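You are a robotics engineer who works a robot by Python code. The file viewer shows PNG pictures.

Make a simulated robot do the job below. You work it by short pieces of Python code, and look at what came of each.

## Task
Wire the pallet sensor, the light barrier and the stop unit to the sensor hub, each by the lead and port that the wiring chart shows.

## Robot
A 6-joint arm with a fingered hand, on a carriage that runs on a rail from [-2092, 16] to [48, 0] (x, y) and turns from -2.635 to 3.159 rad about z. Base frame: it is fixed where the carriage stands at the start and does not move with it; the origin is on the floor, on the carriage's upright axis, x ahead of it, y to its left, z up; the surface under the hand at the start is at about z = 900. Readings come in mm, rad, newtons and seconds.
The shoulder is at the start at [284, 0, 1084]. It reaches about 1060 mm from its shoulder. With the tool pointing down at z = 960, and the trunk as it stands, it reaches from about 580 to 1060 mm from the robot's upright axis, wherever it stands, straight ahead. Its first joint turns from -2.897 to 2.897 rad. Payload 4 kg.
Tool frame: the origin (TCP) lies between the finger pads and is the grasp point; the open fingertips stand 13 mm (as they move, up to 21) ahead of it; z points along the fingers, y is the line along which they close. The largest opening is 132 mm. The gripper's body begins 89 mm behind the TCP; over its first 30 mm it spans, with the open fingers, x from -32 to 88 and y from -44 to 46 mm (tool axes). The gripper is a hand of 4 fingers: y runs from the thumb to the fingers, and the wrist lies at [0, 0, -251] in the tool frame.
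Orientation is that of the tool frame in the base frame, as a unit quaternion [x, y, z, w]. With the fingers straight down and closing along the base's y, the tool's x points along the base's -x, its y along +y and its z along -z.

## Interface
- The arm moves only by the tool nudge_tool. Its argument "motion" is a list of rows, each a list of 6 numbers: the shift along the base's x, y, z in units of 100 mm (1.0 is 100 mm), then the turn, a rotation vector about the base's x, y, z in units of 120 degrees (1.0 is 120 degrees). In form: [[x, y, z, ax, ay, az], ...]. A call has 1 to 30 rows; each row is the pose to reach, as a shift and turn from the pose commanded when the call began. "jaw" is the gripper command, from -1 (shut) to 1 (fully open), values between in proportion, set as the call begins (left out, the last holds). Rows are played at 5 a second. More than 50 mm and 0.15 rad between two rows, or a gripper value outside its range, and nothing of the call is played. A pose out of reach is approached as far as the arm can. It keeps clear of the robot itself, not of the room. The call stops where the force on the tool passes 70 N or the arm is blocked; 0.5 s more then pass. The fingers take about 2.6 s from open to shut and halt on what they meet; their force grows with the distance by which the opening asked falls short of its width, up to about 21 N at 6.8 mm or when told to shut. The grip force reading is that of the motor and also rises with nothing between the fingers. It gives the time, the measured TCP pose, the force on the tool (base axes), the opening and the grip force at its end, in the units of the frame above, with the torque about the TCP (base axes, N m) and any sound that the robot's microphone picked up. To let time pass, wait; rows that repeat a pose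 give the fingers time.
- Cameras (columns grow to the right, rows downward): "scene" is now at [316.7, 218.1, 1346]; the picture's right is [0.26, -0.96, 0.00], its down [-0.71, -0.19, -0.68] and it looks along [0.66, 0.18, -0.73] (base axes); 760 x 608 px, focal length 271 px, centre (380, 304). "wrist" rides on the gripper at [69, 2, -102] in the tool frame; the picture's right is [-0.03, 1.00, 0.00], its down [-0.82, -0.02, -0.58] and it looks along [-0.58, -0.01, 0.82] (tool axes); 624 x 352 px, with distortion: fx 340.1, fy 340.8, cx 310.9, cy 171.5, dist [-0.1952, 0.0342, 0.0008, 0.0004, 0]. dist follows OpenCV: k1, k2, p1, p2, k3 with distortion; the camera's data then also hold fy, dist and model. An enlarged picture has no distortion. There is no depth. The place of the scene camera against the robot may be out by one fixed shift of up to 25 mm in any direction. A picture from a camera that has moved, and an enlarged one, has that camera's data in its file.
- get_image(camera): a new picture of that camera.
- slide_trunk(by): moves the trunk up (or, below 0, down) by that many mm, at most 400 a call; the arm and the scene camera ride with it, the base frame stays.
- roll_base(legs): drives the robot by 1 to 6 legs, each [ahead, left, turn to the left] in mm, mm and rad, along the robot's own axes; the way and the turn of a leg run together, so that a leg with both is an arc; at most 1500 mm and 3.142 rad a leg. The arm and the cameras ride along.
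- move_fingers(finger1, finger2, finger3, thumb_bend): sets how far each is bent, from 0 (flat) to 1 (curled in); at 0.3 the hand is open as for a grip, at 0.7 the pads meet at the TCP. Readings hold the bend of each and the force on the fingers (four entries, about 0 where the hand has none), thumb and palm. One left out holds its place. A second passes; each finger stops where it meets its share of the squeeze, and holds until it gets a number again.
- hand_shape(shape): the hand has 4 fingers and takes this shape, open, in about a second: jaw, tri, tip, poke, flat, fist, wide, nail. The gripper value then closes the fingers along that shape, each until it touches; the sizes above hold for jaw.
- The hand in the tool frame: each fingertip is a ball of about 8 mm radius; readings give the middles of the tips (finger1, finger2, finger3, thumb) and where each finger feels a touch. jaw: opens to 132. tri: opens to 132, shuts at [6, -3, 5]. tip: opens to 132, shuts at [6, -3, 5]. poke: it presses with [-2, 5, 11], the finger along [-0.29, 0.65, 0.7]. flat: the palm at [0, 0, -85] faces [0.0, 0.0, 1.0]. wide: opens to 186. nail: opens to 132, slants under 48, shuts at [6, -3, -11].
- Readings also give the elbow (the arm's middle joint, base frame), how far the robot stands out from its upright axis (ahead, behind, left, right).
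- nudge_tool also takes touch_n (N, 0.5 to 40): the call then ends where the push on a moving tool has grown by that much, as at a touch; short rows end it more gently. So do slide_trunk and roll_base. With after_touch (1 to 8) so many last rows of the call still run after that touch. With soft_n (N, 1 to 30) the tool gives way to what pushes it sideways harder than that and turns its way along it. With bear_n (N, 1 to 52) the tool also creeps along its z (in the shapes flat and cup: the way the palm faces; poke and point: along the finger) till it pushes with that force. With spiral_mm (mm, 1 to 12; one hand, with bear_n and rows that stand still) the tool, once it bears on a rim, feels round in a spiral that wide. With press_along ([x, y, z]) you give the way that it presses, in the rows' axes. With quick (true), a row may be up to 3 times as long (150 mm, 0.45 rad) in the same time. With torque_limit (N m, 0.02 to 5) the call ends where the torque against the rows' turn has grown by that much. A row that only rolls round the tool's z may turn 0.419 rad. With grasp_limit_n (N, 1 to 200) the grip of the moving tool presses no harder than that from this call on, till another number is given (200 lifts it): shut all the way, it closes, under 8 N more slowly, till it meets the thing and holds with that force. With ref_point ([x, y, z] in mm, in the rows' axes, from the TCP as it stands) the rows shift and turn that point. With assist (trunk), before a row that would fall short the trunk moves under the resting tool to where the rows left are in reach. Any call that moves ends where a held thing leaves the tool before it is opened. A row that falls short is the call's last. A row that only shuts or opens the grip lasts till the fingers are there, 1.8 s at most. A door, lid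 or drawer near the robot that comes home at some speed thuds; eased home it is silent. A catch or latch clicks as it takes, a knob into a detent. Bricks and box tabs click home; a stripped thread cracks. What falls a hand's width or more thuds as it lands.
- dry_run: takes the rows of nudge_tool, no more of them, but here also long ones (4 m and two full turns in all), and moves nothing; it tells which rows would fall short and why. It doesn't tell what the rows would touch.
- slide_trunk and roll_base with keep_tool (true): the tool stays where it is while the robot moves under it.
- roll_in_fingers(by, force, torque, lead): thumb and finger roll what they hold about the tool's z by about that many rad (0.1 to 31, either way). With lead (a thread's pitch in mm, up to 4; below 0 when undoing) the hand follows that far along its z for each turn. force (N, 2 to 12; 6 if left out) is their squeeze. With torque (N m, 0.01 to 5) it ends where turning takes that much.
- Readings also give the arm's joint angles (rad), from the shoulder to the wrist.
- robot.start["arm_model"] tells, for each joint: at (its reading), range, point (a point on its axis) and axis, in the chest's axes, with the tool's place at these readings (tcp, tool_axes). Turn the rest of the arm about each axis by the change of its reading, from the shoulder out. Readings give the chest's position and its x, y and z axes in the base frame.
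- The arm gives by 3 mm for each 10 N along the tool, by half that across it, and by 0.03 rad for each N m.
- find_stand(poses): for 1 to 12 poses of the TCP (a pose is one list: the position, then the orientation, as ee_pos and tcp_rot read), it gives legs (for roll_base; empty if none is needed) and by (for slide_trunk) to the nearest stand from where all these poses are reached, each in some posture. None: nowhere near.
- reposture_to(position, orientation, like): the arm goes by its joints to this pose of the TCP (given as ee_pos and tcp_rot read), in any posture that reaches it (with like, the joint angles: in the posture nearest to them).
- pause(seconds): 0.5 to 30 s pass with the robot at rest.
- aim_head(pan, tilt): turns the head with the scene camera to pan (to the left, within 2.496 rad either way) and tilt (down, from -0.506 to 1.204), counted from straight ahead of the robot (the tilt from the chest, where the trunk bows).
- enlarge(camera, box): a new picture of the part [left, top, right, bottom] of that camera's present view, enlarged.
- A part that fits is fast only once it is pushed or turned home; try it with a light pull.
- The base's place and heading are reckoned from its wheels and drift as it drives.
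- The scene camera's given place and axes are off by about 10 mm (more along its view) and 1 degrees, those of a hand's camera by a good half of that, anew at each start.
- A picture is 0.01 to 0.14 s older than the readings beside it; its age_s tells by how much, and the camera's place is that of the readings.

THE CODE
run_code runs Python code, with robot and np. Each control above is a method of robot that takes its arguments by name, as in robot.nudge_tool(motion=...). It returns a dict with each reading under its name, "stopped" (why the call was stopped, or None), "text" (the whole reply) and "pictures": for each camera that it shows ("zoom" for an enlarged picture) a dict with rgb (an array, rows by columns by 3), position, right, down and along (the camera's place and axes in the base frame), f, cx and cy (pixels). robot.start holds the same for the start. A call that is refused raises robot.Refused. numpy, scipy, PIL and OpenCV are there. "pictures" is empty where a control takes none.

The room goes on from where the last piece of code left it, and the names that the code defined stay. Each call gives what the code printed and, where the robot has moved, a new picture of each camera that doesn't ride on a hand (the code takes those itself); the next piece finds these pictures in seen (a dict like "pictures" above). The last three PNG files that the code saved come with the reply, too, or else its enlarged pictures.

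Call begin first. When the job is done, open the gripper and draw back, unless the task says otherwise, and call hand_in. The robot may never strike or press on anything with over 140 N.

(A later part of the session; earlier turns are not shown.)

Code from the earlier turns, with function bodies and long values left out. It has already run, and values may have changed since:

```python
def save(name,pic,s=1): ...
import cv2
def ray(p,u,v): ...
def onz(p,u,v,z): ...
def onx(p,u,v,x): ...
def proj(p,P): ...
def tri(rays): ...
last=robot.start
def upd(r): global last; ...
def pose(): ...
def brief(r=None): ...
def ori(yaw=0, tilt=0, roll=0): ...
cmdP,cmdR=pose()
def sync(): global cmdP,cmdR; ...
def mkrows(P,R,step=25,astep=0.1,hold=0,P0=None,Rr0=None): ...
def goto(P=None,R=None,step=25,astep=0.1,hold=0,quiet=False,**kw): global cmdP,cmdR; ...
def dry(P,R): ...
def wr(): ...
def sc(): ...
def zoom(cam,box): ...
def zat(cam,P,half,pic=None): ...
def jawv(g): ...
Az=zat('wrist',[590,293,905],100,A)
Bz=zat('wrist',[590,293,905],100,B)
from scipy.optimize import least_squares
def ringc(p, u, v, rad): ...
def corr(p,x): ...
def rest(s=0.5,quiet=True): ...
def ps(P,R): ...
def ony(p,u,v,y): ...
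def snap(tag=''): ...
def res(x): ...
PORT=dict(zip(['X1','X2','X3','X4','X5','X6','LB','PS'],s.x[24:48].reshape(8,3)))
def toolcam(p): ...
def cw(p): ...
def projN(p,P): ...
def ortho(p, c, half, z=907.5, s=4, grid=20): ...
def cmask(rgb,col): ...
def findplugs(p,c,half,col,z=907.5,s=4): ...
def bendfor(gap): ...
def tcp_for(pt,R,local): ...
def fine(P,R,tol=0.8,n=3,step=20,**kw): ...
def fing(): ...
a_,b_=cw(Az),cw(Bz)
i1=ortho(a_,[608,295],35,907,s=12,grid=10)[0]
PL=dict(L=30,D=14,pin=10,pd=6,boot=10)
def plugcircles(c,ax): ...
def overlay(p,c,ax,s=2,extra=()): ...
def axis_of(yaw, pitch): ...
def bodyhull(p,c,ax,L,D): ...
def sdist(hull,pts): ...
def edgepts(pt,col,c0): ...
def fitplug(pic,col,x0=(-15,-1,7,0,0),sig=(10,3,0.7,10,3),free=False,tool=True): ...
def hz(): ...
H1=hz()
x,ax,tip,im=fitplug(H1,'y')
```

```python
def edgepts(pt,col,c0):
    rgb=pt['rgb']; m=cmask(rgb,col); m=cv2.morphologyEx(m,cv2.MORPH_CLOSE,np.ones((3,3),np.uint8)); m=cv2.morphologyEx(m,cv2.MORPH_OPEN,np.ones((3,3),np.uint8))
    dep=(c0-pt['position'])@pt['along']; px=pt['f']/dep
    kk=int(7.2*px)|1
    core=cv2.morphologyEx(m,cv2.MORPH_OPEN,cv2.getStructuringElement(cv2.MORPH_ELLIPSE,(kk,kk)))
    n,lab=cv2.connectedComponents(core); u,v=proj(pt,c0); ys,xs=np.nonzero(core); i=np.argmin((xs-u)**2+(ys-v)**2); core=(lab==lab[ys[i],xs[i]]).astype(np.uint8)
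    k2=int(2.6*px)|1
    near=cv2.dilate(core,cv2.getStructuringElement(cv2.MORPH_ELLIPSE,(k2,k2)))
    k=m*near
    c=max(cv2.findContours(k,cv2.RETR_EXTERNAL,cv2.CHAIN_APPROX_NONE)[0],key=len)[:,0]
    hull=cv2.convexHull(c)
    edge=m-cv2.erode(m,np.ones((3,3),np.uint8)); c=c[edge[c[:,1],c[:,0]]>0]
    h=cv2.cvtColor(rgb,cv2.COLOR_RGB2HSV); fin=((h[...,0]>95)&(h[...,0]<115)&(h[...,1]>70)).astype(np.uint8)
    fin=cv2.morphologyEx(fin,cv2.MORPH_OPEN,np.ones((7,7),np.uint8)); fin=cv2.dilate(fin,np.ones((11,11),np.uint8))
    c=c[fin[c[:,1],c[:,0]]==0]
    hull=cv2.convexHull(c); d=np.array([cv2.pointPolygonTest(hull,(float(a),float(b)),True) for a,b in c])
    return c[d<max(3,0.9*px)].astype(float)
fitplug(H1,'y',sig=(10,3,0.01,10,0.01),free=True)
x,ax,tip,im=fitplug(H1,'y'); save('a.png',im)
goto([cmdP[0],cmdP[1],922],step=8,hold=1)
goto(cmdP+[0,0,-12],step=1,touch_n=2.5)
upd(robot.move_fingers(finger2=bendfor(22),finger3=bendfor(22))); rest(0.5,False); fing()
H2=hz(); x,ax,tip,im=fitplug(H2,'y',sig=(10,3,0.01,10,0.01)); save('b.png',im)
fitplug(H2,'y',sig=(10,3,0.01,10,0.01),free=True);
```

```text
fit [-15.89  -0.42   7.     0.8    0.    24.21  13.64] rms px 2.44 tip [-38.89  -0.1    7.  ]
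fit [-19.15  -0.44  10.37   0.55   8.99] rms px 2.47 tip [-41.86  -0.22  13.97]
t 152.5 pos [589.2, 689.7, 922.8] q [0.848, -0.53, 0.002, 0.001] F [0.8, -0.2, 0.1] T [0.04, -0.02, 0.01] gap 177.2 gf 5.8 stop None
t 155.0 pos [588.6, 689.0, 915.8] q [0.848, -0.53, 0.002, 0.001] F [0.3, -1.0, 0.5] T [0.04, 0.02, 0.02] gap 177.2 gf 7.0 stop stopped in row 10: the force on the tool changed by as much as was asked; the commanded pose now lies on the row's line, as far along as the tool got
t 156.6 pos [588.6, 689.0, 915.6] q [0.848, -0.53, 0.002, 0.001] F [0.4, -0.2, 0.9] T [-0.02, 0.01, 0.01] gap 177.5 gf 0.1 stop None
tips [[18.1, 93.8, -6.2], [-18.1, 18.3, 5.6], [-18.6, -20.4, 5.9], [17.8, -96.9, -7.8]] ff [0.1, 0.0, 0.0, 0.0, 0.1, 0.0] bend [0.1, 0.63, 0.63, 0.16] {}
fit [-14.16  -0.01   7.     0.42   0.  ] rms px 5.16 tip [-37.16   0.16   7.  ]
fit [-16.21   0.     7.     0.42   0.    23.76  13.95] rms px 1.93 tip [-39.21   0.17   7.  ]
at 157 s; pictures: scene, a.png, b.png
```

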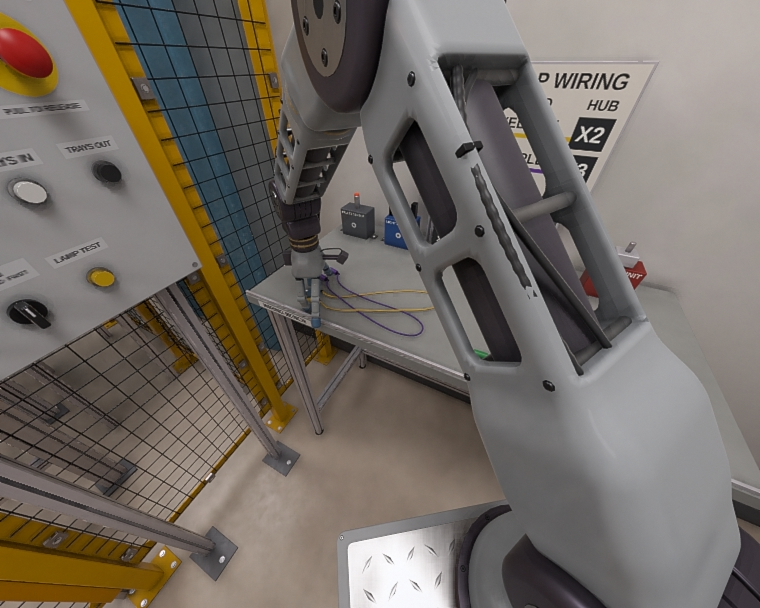

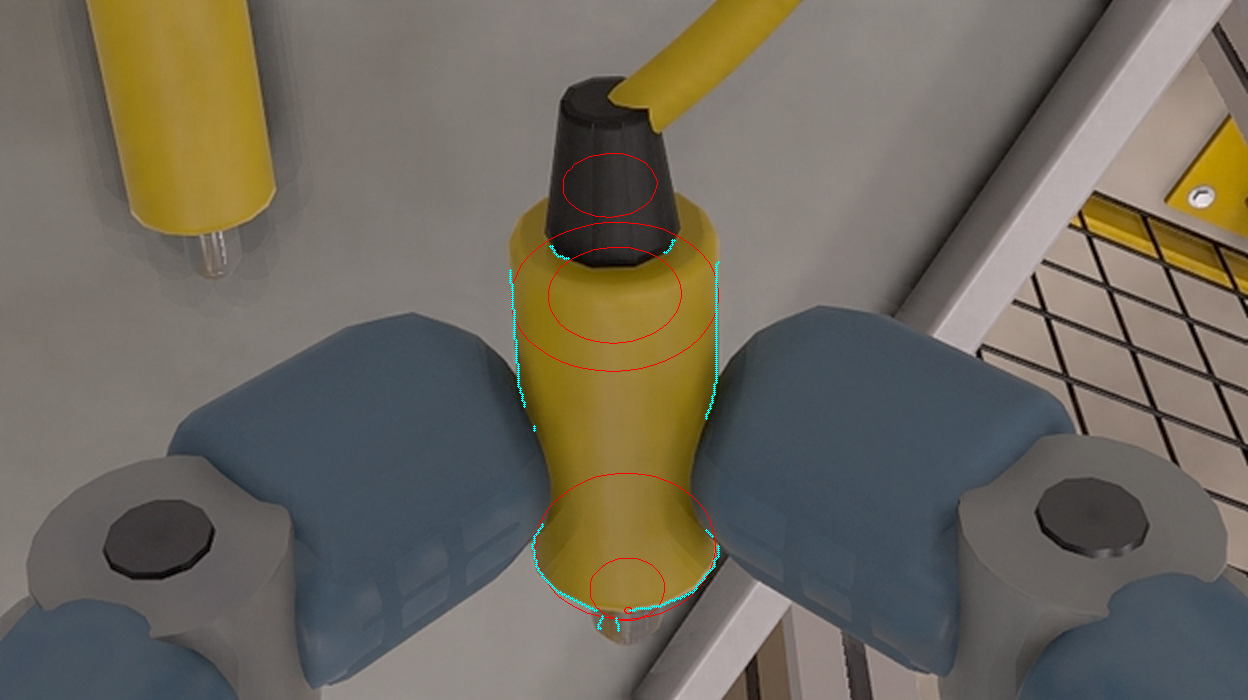

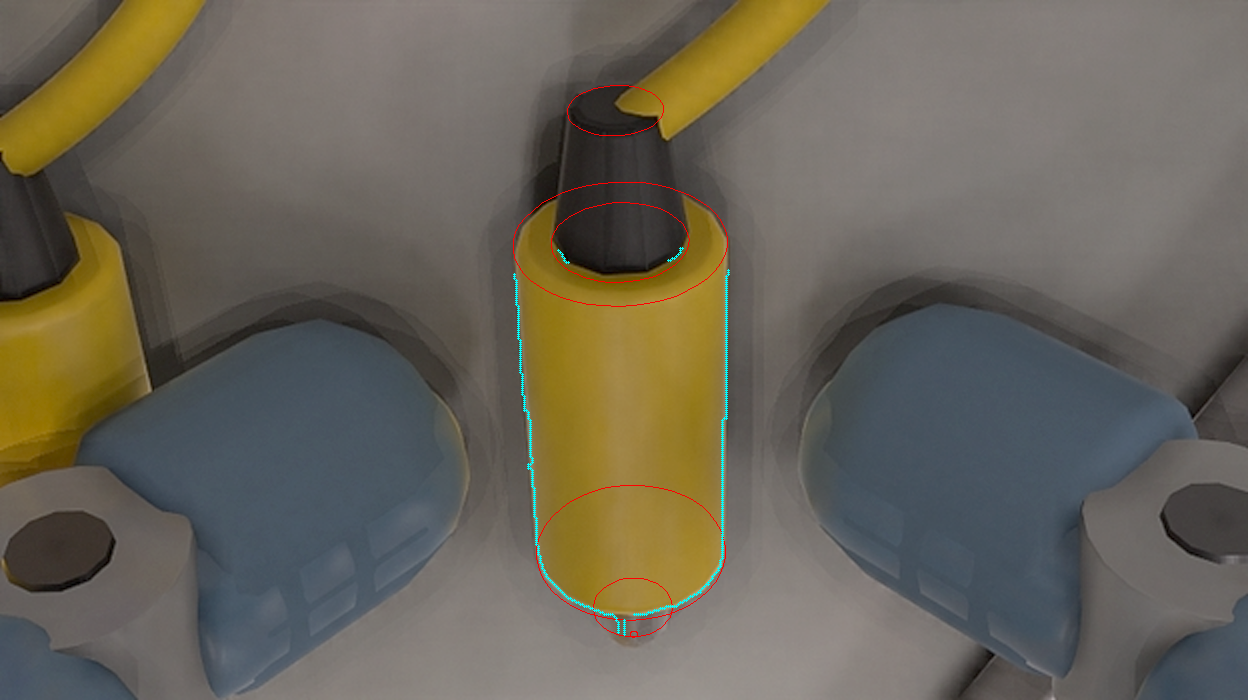

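```python
def edgepts(pt,col,c0,ax0):
    rgb=pt['rgb']; m=cmask(rgb,col); m=cv2.morphologyEx(m,cv2.MORPH_CLOSE,np.ones((3,3),np.uint8)); m=cv2.morphologyEx(m,cv2.MORPH_OPEN,np.ones((3,3),np.uint8))
    px=pt['f']/((c0-pt['position'])@pt['along'])
    n,lab=cv2.connectedComponents(m); u,v=proj(pt,c0).astype(int); k=(lab==lab[v,u]).astype(np.uint8)*m
    c=max(cv2.findContours(k,cv2.RETR_EXTERNAL,cv2.CHAIN_APPROX_NONE)[0],key=len)[:,0]
    hull=bodyhull(pt,c0,ax0,PL['L'],PL['D']); c=c[sdist(hull,c.astype(float))<6*px]
    a=proj(pt,c0); b=proj(pt,c0+ax0*10); t=(b-a)/np.linalg.norm(b-a); nn=np.array([-t[1],t[0]])
    c=c[np.abs((c-a)@nn)>3.6*px]
    h=cv2.cvtColor(rgb,cv2.COLOR_RGB2HSV); fin=((h[...,0]>95)&(h[...,0]<115)&(h[...,1]>70)).astype(np.uint8)
    fin=cv2.morphologyEx(fin,cv2.MORPH_OPEN,np.ones((7,7),np.uint8)); fin=cv2.dilate(fin,np.ones((11,11),np.uint8))
    c=c[fin[c[:,1],c[:,0]]==0]
    hull=cv2.convexHull(c); d=np.array([cv2.pointPolygonTest(hull,(float(a),float(b)),True) for a,b in c])
    return c[d<2.5].astype(float)
def fitplug(pic,col,x0=(-18,-0.5,7,0,0),sig=(10,3,0.7,10,3),free=False,tool=True,quiet=False):
    pt=toolcam(pic) if tool else pic; x0=np.array(x0,float); x=x0
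    for it in range(2):
        pts=edgepts(pt,col,x[:3],axis_of(x[3],x[4]))
        def f(x):
            L,D=(x[5],x[6]) if free else (PL['L'],PL['D'])
            return np.r_[(sdist(bodyhull(pt,x[:3],axis_of(x[3],x[4]),L,D),pts)+0.5)/3,(x[:5]-x0)/np.array(sig)]
        s=least_squares(f,np.r_[x[:5],[PL['L'],PL['D']]] if free else x,loss='cauchy',f_scale=0.5); x=s.x
    ax=axis_of(x[3],x[4]); tip=x[:3]+ax*(PL['L']/2+PL['pin'])
    if not quiet: print('fit',x,'rms px',round(3*np.sqrt(np.mean(s.fun[:-5]**2)),2),'tip',tip)
    im=overlay(pt,x[:3],ax)
    for a in pts: cv2.circle(im,(int(a[0]*2),int(a[1]*2)),1,(0,255,255),-1)
    return x,ax,tip,im
fitplug(H1,'y',x0=(-14,-.5,7,0,0),sig=(10,3,0.01,10,0.01),free=True)
fitplug(H2,'y',x0=(-14,-.5,7,0,0),sig=(10,3,0.01,10,0.01),free=True)
goto(cmdP+[0,0,2]+cmdR.apply([5,0,0]),step=3,hold=2)
goto(cmdP+[0,0,-8],step=1,touch_n=2.5)
H3=hz(); fitplug(H3,'y',sig=(10,3,0.01,10,0.01),free=True)
upd(robot.move_fingers(finger2=0.85,finger3=0.85)); rest(1.0,False); fing()
H4=hz(); x,ax,tip,im=fitplug(H4,'y',sig=(10,3,0.01,10,0.01),free=True); save('a.png',im)
goto(cmdP+[0,0,10],step=4,hold=1); upd(robot.move_fingers(finger2=0.85,finger3=0.85)); goto(cmdP+[0,0,30],step=8,hold=2); fing()
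H5=hz(); x,ax,tip,im=fitplug(H5,'y',sig=(10,3,0.01,10,0.01),free=True); save('b.png',im)
```

```text
fit [-13.65  -0.42   7.     0.78  -0.    28.41  13.72] rms px 0.56 tip [-36.65  -0.11   7.  ]
fit [-13.78   0.     7.     0.32   0.    28.17  13.99] rms px 0.83 tip [-36.78   0.13   7.  ]
t 157.5 pos [589.4, 684.8, 915.9] q [0.848, -0.53, 0.002, 0.001] F [-0.3, -0.2, -1.1] T [0.02, 0.02, 0.03] gap 177.5 gf 0.1 stop None
t 159.2 pos [591.6, 686.0, 914.5] q [0.848, -0.53, 0.002, 0.001] F [0.1, -0.7, 0.4] T [0.03, -0.01, -0.04] gap 177.5 gf 0.2 stop stopped in row 6: the force on the tool changed by as much as was asked; the commanded pose now lies on the row's line, as far along as the tool got
fit [-18.83   0.69   7.     0.38   0.    28.44  14.05] rms px 0.74 tip [-41.83   0.84   7.  ]
t 161.3 pos [591.7, 686.0, 914.5] q [0.848, -0.53, 0.002, 0.001] F [-0.3, -0.2, 0.1] T [-0.01, -0.01, 0.0] gap 178.3 gf 5.5 stop None
tips [[18.1, 93.8, -6.2], [-18.8, 14.9, 4.8], [-18.3, -9.2, 2.9], [17.6, -98.5, -8.7]] ff [0.1, 5.9, 5.8, 0.0, 0.1, 0.1] bend [0.1, 0.67, 0.7, 0.22] {'touch': [None, [-18.1, 7.8, 6.1], [-18.5, -4.9, 4.5], None]}
fit [-19.21   2.19   7.    -0.45   0.    28.15  14.01] rms px 8.37 tip [-42.21   2.     7.  ]
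t 162.2 pos [591.2, 686.4, 925.0] q [0.848, -0.53, 0.002, 0.001] F [0.4, 0.9, 0.4] T [-0.02, 0.0, -0.01] gap 178.3 gf 5.6 stop None
t 164.5 pos [590.4, 685.4, 955.5] q [0.848, -0.53, 0.002, 0.001] F [0.0, -0.2, 1.1] T [0.0, 0.03, -0.01] gap 178.3 gf 6.7 stop None
tips [[18.1, 93.8, -6.2], [-18.8, 14.9, 4.8], [-18.7, -10.2, 1.8], [17.6, -98.5, -8.7]] ff [0.0, 6.7, 6.5, 0.0, 0.0, 0.0] bend [0.1, 0.66, 0.7, 0.22] {'touch': [None, [-17.9, 9.5, 6.3], [-18.1, -5.1, 3.5], None]}
fit [-19.66   2.47   7.     0.12   0.    28.52  13.95] rms px 0.65 tip [-42.66   2.52   7.  ]
at 165 s; pictures: scene, a.png, b.png
```

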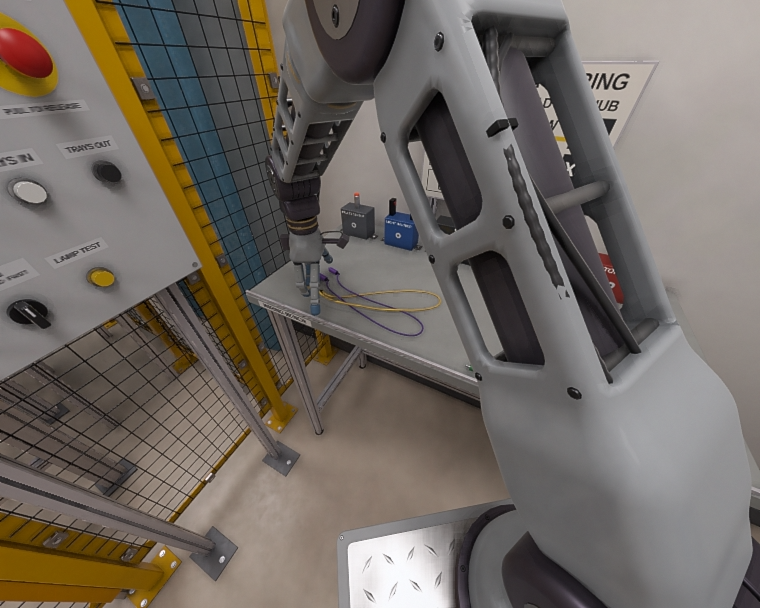

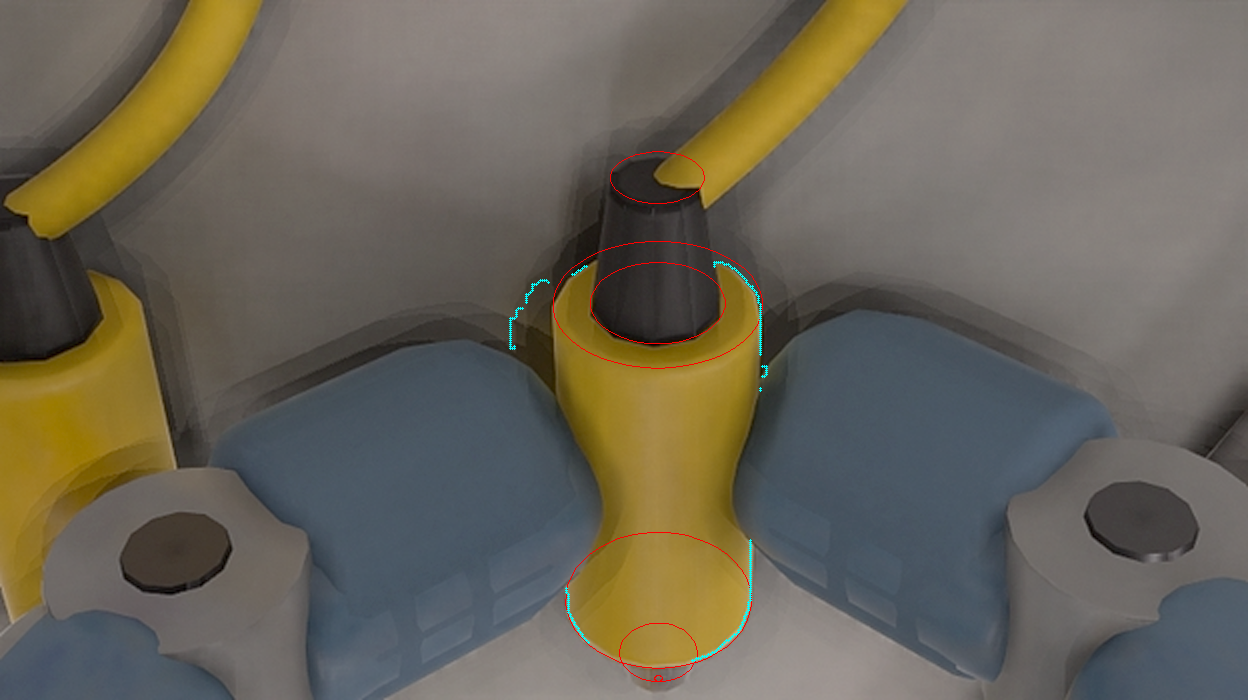

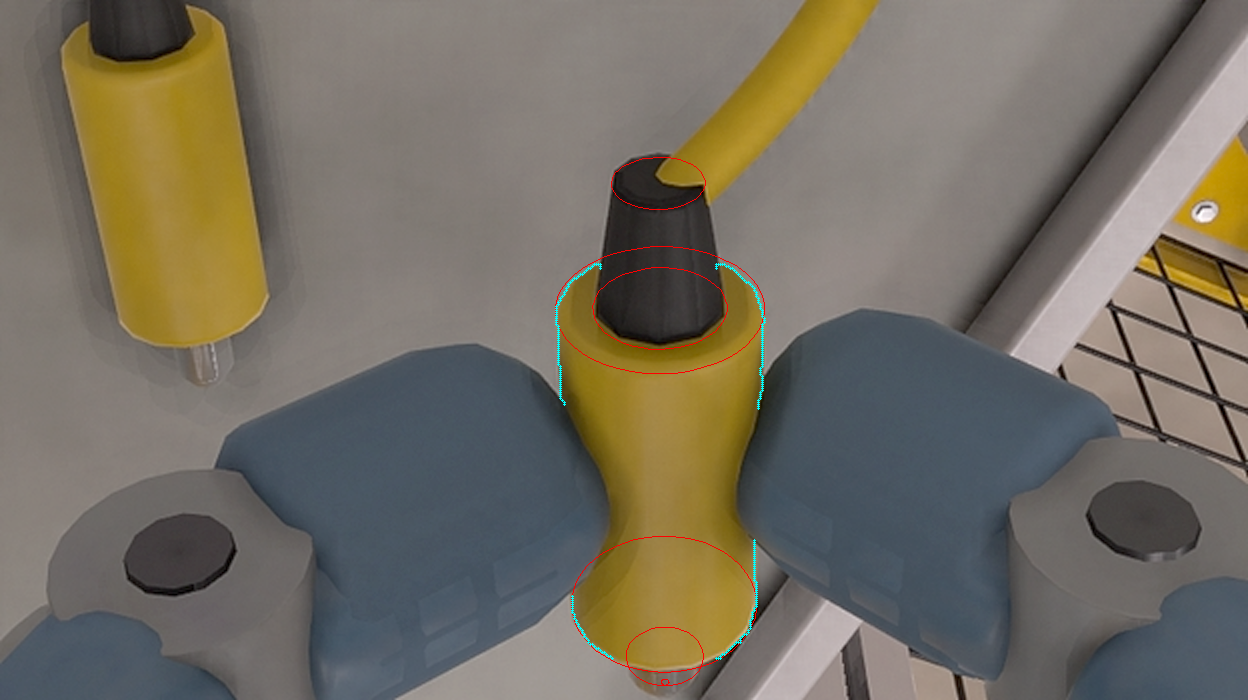

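```python
PL.update(L=28.3,D=13.95)
def plug_pose(Pt,Rt,loc): return Pt+Rt.apply(loc)
HUBYAW=-0.5
goto([620,660,1000],ori(100),step=15)
goto([740,540,1000],ori(40),step=15)
goto([830,436,965],ori(HUBYAW),step=15,hold=2); fing()
rest(0.5)
BOXH=[205,135,425,259]
def hz(): return zoom('wrist',BOXH)
H=hz(); x,ax,tip,im=fitplug(H,'y',x0=(-19,2,6.7,0,0)); save('a.png',im); save('b.png',wr(),1.5)
```

```text
t 165.8 pos [619.9, 660.3, 999.5] q [0.766, -0.642, -0.002, -0.003] F [1.2, 0.0, -0.2] T [0.02, -0.02, 0.03] gap 178.3 gf 6.3 stop None
t 168.6 pos [739.0, 538.9, 1000.0] q [-0.341, 0.94, -0.001, 0.002] F [-0.2, 0.4, 0.6] T [0.01, 0.03, -0.03] gap 178.3 gf 6.6 stop None
t 171.1 pos [828.8, 436.2, 964.7] q [0.004, 1.0, -0.001, 0.001] F [-0.6, 0.5, 0.1] T [0.0, 0.04, 0.04] gap 178.3 gf 6.4 stop None
tips [[18.1, 93.8, -6.2], [-18.8, 14.9, 4.8], [-18.7, -10.2, 1.8], [17.6, -98.5, -8.7]] ff [0.1, 6.5, 6.4, 0.0, 0.0, 0.0] bend [0.1, 0.66, 0.7, 0.22] {'touch': [None, [-18.2, 8.6, 5.7], [-17.9, -5.6, 3.9], None]}
fit [-19.42   2.32   6.84  -0.62  -0.81] rms px 0.59 tip [-42.57   2.07   6.52]
at 172 s; pictures: scene, a.png, b.png
```

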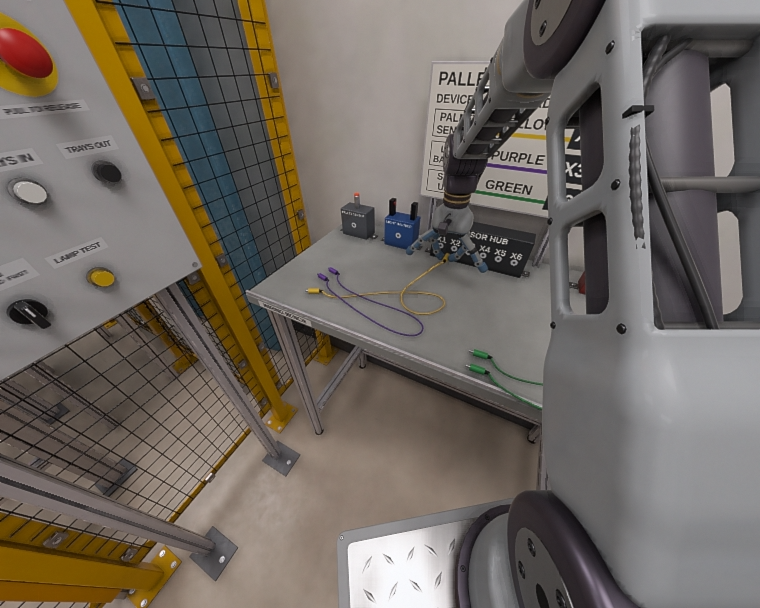

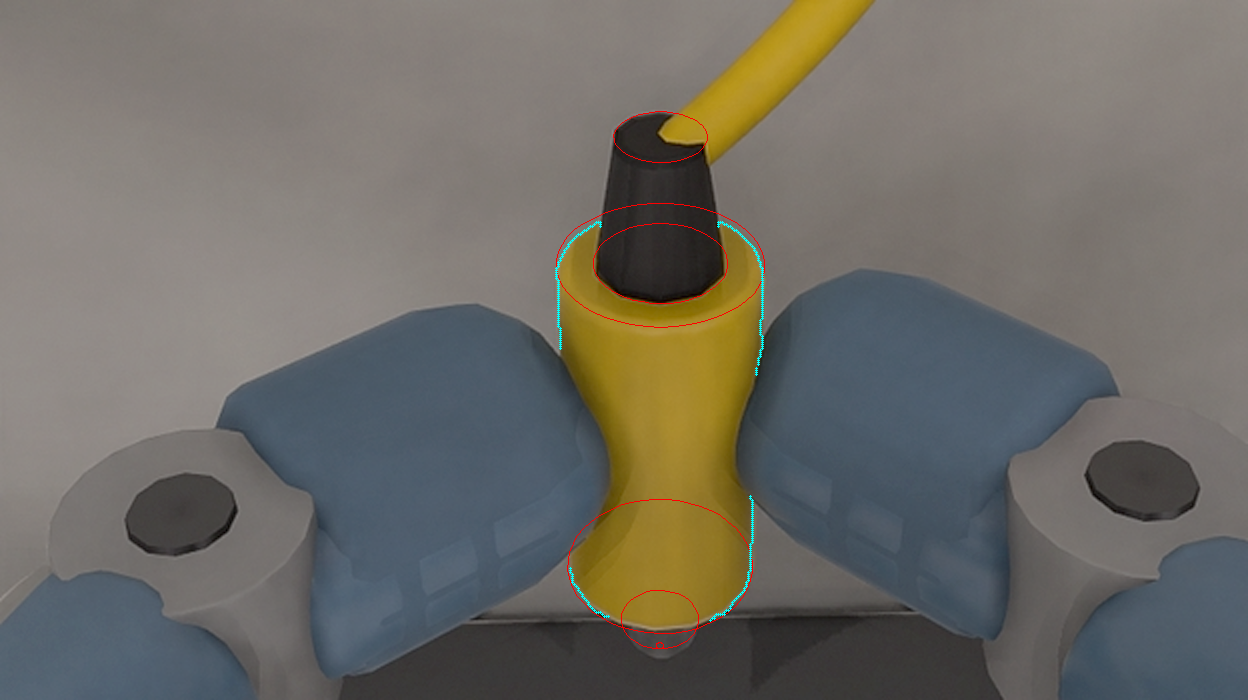

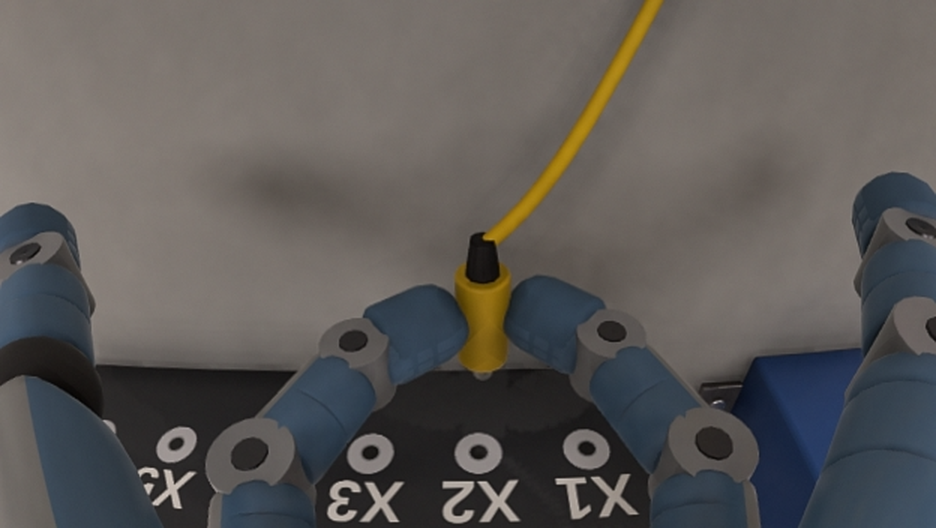

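```python
def ringfit(pic,uv,rpx):
    # fit the light ring's inner edge (hole rim) near uv
    g=cv2.GaussianBlur(pic['rgb'].astype(np.float32).min(axis=2),(0,0),0.8)
    from scipy.ndimage import map_coordinates as mc
    c=np.array(uv,float)
    c1=ringc(pic,c[0],c[1],rpx)
    return c1
def measure(name,col,x0,show=True,box=(195,150,435,285)):
    rest(0.5); H=zoom('wrist',box); x,ax,tip,im=fitplug(H,col,x0=x0)
    pt=toolcam(H); P,R=pose(); pl=R.inv().apply(PORT[name]-P)
    uv=proj(pt,pl); px=pt['f']/((pl-pt['position'])@pt['along'])
    c=ringc(H,uv[0],uv[1],9*px)
    n=R.inv().apply([1,0,0]); out=None
    if c is not None:
        o,d=ray(pt,*c); pm=o+d*((pl-o)@n)/(d@n); out=R.apply(pm-tip)
        cv2.circle(im,(int(c[0]*2),int(c[1]*2)),3,(0,255,0),-1)
    cv2.circle(im,(int(uv[0]*2),int(uv[1]*2)),3,(255,0,255),1)
    print('port-tip by model',R.apply(pl-tip),'by picture',out,'plug axis',R.apply(ax))
    if show: save('a.png',im)
    return x,ax,tip,out
Ri=ori(HUBYAW+0.6)
fine(tcp_for(PORT['X2']-[14,0,0],Ri,tip),Ri)
x,ax,tip,off=measure('X2','y',(-19.4,2.3,6.7,-0.6,0))
```

```text
t 174.1 pos [873.9, 434.5, 951.1] q [-0.002, 1.0, 0.0, 0.004] F [0.6, 0.1, -0.3] T [-0.01, 0.01, 0.02] gap 178.3 gf 6.2 stop None
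fit [-18.41   2.35   5.75  -0.31   0.16] rms px 0.59 tip [-41.56   2.22   5.82]
port-tip by model [15.42 -0.41 -0.89] by picture [15.42 -0.27 -0.81] plug axis [ 1.   -0.    0.01]
at 175 s; pictures: scene, a.png
```

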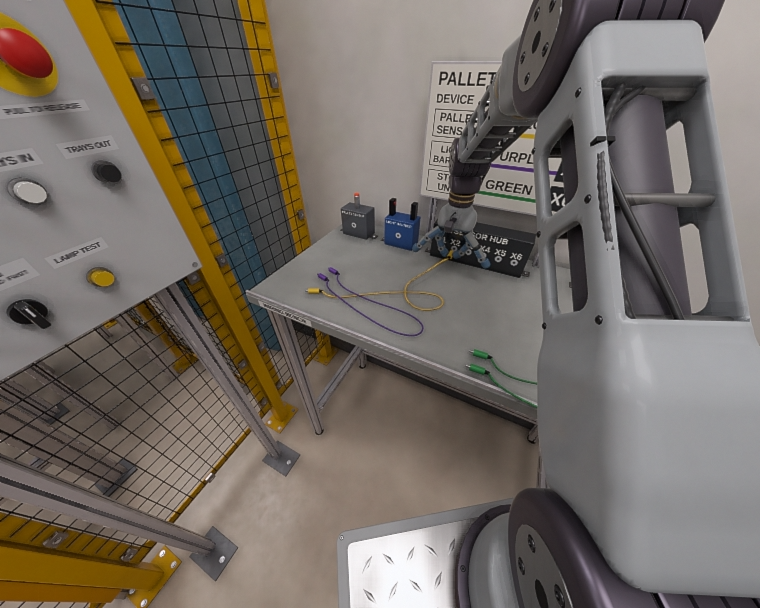

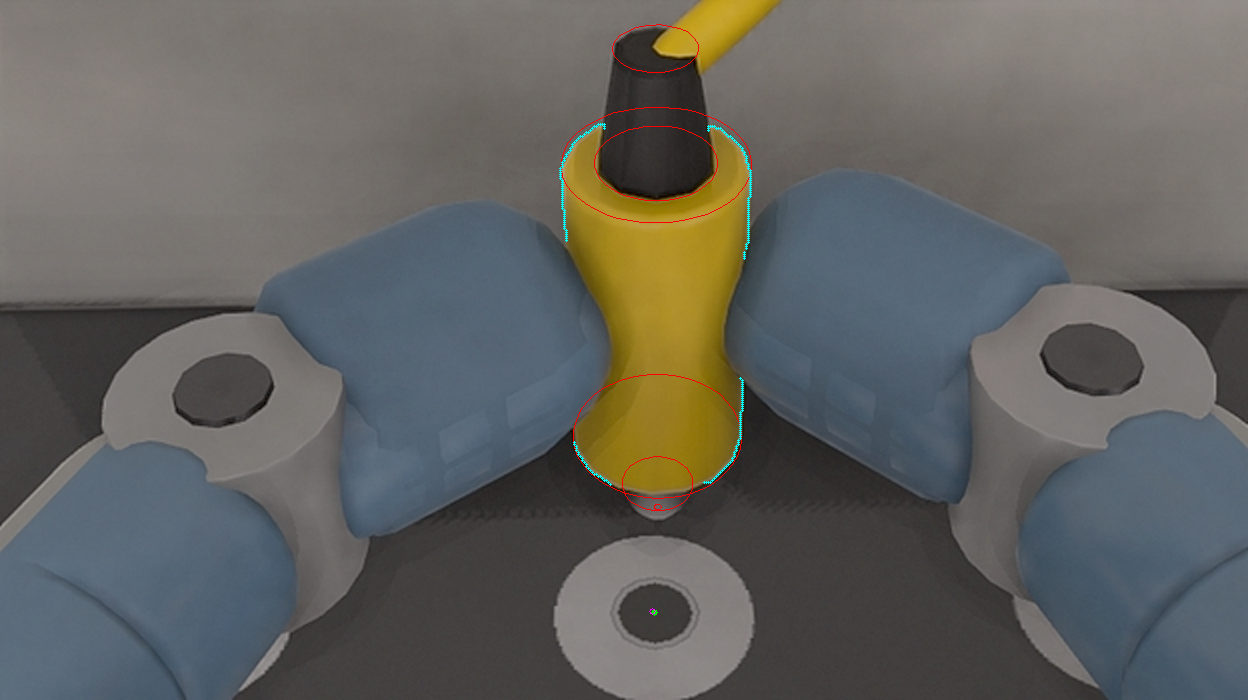

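```python
P0i=pose()[0]
goto(cmdP+[8,-0.3,-0.3],step=2,hold=1)
r=goto(cmdP+[18,0,0],step=0.8,touch_n=3); rest(0.5,False); print(last['mean force'],pose()[0]-P0i); fing(); print(r['text'][:60],[k for k in r if 'sound' in k or 'heard' in k])
H=zoom('wrist',(195,150,435,285)); x,ax,tip,im=fitplug(H,'y',x0=(-19,2.3,6.3,-.4,0)); save('a.png',im); print('tip',pose()[0]+pose()[1].apply(tip)-PORT['X2'])
```

```text
t 175.9 pos [882.0, 433.3, 951.0] q [-0.002, 1.0, 0.0, 0.002] F [-0.9, -0.3, -1.0] T [0.0, 0.01, -0.02] gap 178.3 gf 6.8 stop None
t 179.0 pos [889.9, 434.0, 950.4] q [-0.002, 1.0, 0.0, 0.004] F [-0.3, 0.4, 0.3] T [0.0, 0.0, 0.0] gap 178.3 gf 6.4 stop stopped in row 13: the force on the tool changed by as much as was asked; the commanded pose now lies on the row's line, as far along as the tool got
t 179.5 pos [889.9, 434.0, 950.4] q [-0.002, 1.0, 0.0, 0.004] F [0.5, 0.5, 0.7] T [0.01, -0.03, 0.03] gap 178.3 gf 6.3 stop None
[0.4, -0.29, -0.28] [16.  -0.5 -0.7]
tips [[18.1, 93.8, -6.2], [-18.8, 14.9, 4.8], [-18.7, -10.2, 1.8], [17.6, -98.5, -8.7]] ff [0.1, 6.4, 6.2, 0.0, 0.0, 0.0] bend [0.1, 0.66, 0.7, 0.22] {'touch': [None, [-18.5, 8.2, 5.6], [-17.9, -4.4, 3.7], None]}
clock: 179.0
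ee_pos: [889.9, 434.0, 950.4]
tcp_rot: [-0.002, []
fit [-17.8    2.32   4.99   0.22  -0.18] rms px 0.68 tip [-40.95   2.41   4.92]
tip [-0.04  0.1   1.08]
at 180 s; pictures: scene, a.png
```

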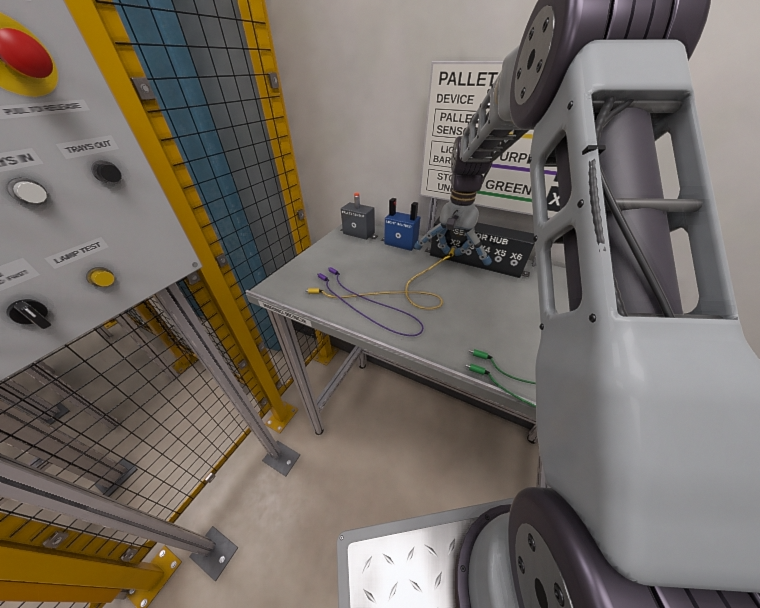

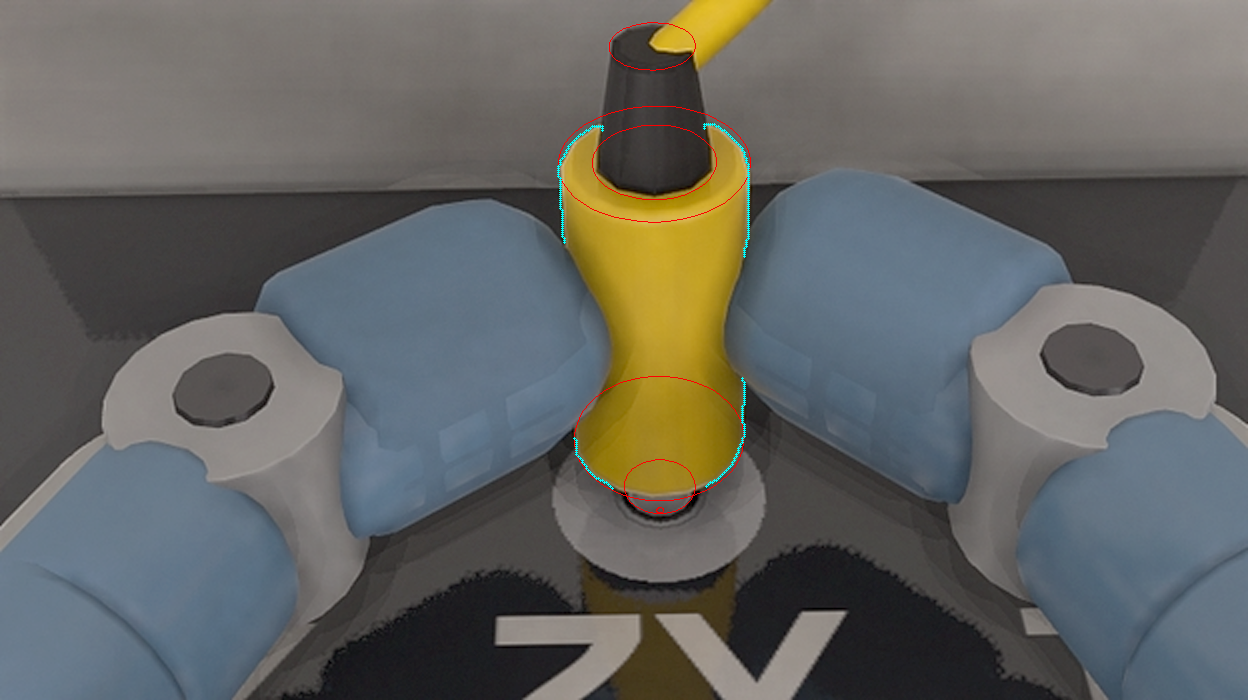

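```python
def extra(r):
    return [l for l in r['text'].split('\n') if not any(l.startswith(k) for k in ('clock','ee_pos','tcp_rot','ft_force','mean force','wrist_torque','finger','grasp_force','shape','bend','touch','joint','elbow','trunk','robot x','stands','chest','head'))]
def pushsteps(n,d=1.5,fmax=9,dirn=(1,0,0)):
    for i in range(n):
        r=goto(cmdP+np.array(dirn)*d,step=1.5,hold=3,quiet=True); F=np.array(r.get('mean force',r['ft_force']))
        print(i,'cmd',cmdP,'pos',r['ee_pos'],'F',F,'ff',r['finger forces'][1:3],extra(r))
        if np.linalg.norm(F)>fmax or r['stopped']: break
pushsteps(7,fmax=7)
H=zoom('wrist',(195,150,435,285)); x,ax,tip,im=fitplug(H,'y',x0=(-19,2.3,6.3,-.4,0)); save('a.png',im); print('tip',pose()[0]+pose()[1].apply(tip)-PORT['X2'])
```

```text
0 cmd [891.4 434.  950.4] pos [891.5, 434.9, 951.8] F [-4.1   0.11  0.58] ff [6.5, 6.3] []
1 cmd [892.9 434.  950.4] pos [892.8, 433.4, 950.4] F [-5.24  0.08  0.5 ] ff [6.4, 6.6] []
2 cmd [894.4 434.  950.4] pos [893.3, 433.5, 950.0] F [-5.83  0.08  0.24] ff [6.3, 6.7] []
3 cmd [895.9 434.  950.4] pos [893.1, 434.1, 950.2] F [-6.91  0.65  0.19] ff [6.5, 6.4] []
4 cmd [897.4 434.  950.4] pos [894.3, 434.3, 949.8] F [-8.45  0.21  0.85] ff [6.6, 6.7] []
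fit [-14.94   2.22   5.05  -0.25  -2.76] rms px 0.61 tip [-38.06   2.12   3.93]
tip [1.44 0.17 1.22]
at 184 s; pictures: scene, a.png
```

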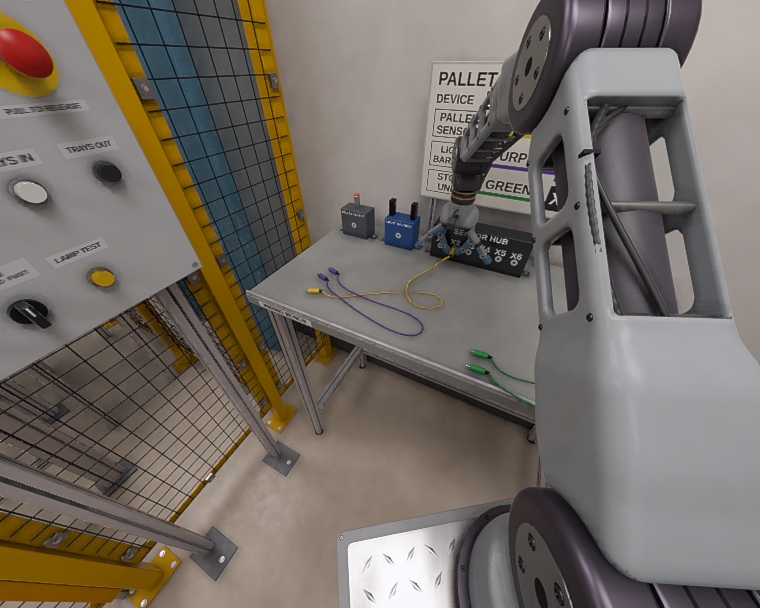

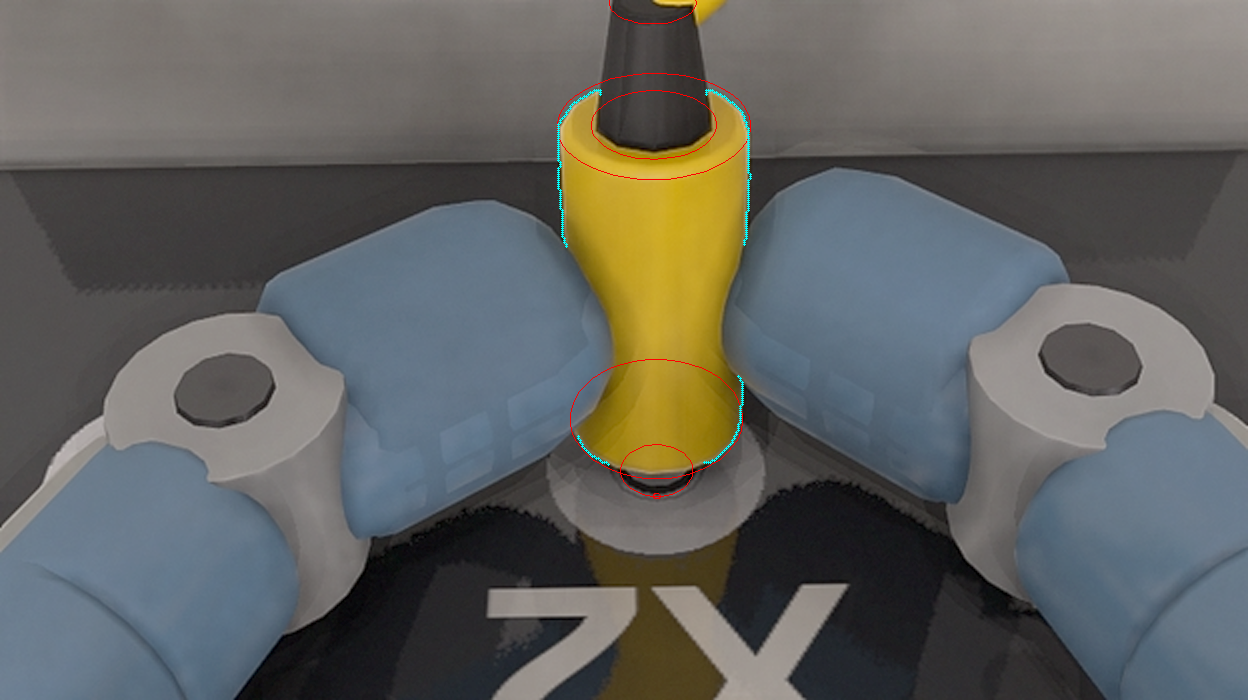

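```python
def stepF(d,lab=''):
    r=goto(cmdP+np.array(d,float),step=1.5,hold=4,quiet=True); F=np.array(r.get('mean force',r['ft_force']))
    print(lab,d,'cmd',cmdP,'pos',r['ee_pos'],'F',F,'T',r['wrist_torque'],'ff',r['finger forces'][1:3],extra(r)); return F
def pz(): return zoom('wrist',(265,185,375,247))['rgb']
ims=[pz()]
stepF([-2,0,0]); ims.append(pz())
stepF([0,0,1.5]); ims.append(pz())
stepF([0,0,-3]); ims.append(pz())
stepF([0,0,1.5]); stepF([0,1.5,0]); ims.append(pz())
stepF([0,-3,0]); ims.append(pz()); stepF([0,1.5,0])
def grid(ims,n): 
    ims=list(ims)+[ims[0]*0]*((-len(ims))%n); g=np.vstack([np.hstack(ims[i:i+n]) for i in range(0,len(ims),n)]); return np.clip(255*(g/255.)**0.75,0,255).astype(np.uint8)
save('a.png',grid(ims,2))
```

```text
[-2, 0, 0] cmd [895.4 434.  950.4] pos [893.9, 434.2, 950.0] F [-4.51  0.67  0.81] T [0.01, 0.0, 0.03] ff [6.6, 6.4] []
 [0, 0, 1.5] cmd [895.4 434.  951.9] pos [893.5, 433.3, 951.9] F [-3.03  0.41 -0.69] T [-0.02, 0.02, -0.01] ff [6.5, 5.7] []
 [0, 0, -3] cmd [895.4 434.  948.9] pos [894.6, 435.1, 950.2] F [-3.78 -0.32  1.8 ] T [-0.02, -0.02, -0.01] ff [6.5, 7.4] []
 [0, 0, 1.5] cmd [895.4 434.  950.4] pos [894.6, 434.9, 950.7] F [-2.92  0.53  0.29] T [-0.03, 0.0, -0.01] ff [6.4, 6.1] []
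 [0, 1.5, 0] cmd [895.4 435.5 950.4] pos [894.5, 435.1, 950.6] F [-2.78 -0.52  0.81] T [0.01, -0.05, 0.0] ff [6.2, 6.9] []
 [0, -3, 0] cmd [895.4 432.5 950.4] pos [895.0, 433.6, 950.5] F [-4.09  0.85  1.11] T [0.01, 0.01, 0.05] ff [7.4, 6.0] []
 [0, 1.5, 0] cmd [895.4 434.  950.4] pos [894.9, 433.9, 950.7] F [-3.08  0.28  0.57] T [0.05, -0.02, 0.01] ff [6.8, 6.3] []
at 192 s; pictures: scene, a.png
```

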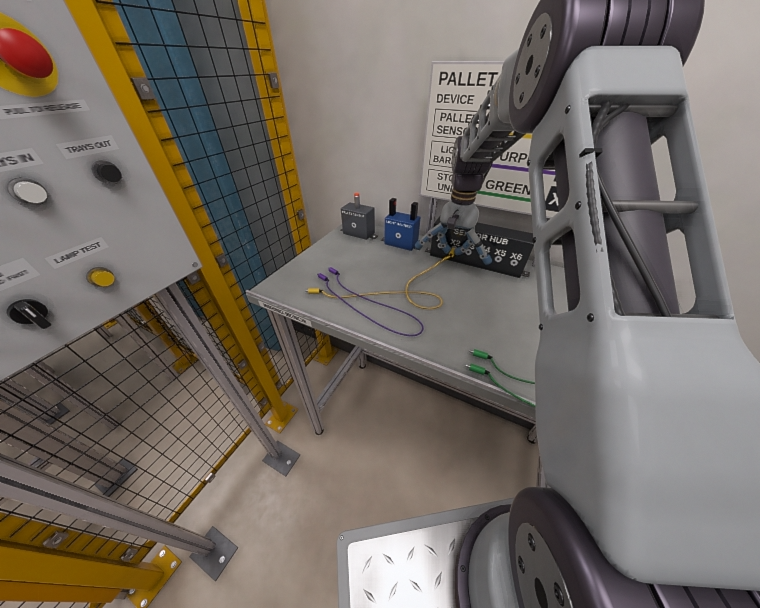

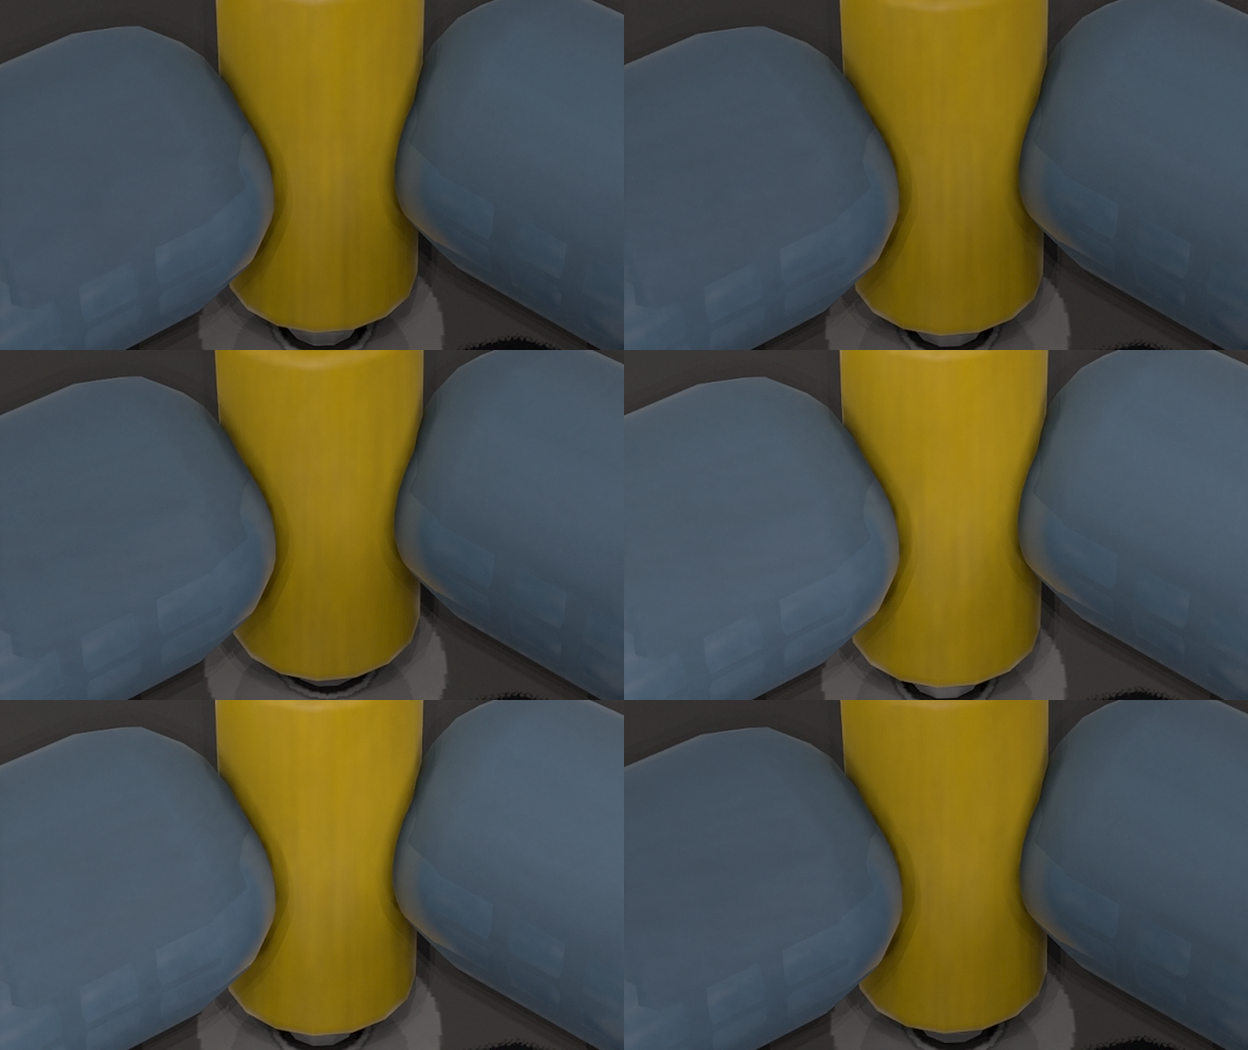

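```python
stepF([-0.7,0,0.3])
r=goto(jaw=-1,hold=14); fing(); print(r.get('mean force'),extra(r))
save('a.png',zoom('wrist',(175,100,455,270)),1.5); save('b.png',wr(),1.5)
```

```text
[-0.7, 0, 0.3] cmd [894.7 434.  950.7] pos [894.9, 433.9, 950.7] F [-2.98  0.72  0.55] T [0.02, -0.01, 0.03] ff [6.8, 6.4] []
t 200.6 pos [895.6, 433.8, 951.6] q [-0.002, 1.0, 0.001, 0.004] F [-0.6, 2.6, 0.0] T [-0.01, 0.04, 0.08] gap 0.0 gf 20.8 stop None
tips [[17.6, 6.8, 5.8], [-18.1, 12.0, 3.8], [-18.3, -10.0, 3.6], [18.2, -1.6, 4.9]] ff [0.1, 18.1, 15.1, 0.1, 0.0, 0.0] bend [0.7, 0.68, 0.7, 0.7] {'touch': [None, [-18.7, 6.6, 4.4], [-18.0, -6.4, 4.9], None]}
[-0.46, 1.24, 0.2] []
at 201 s; pictures: scene, a.png, b.png
```

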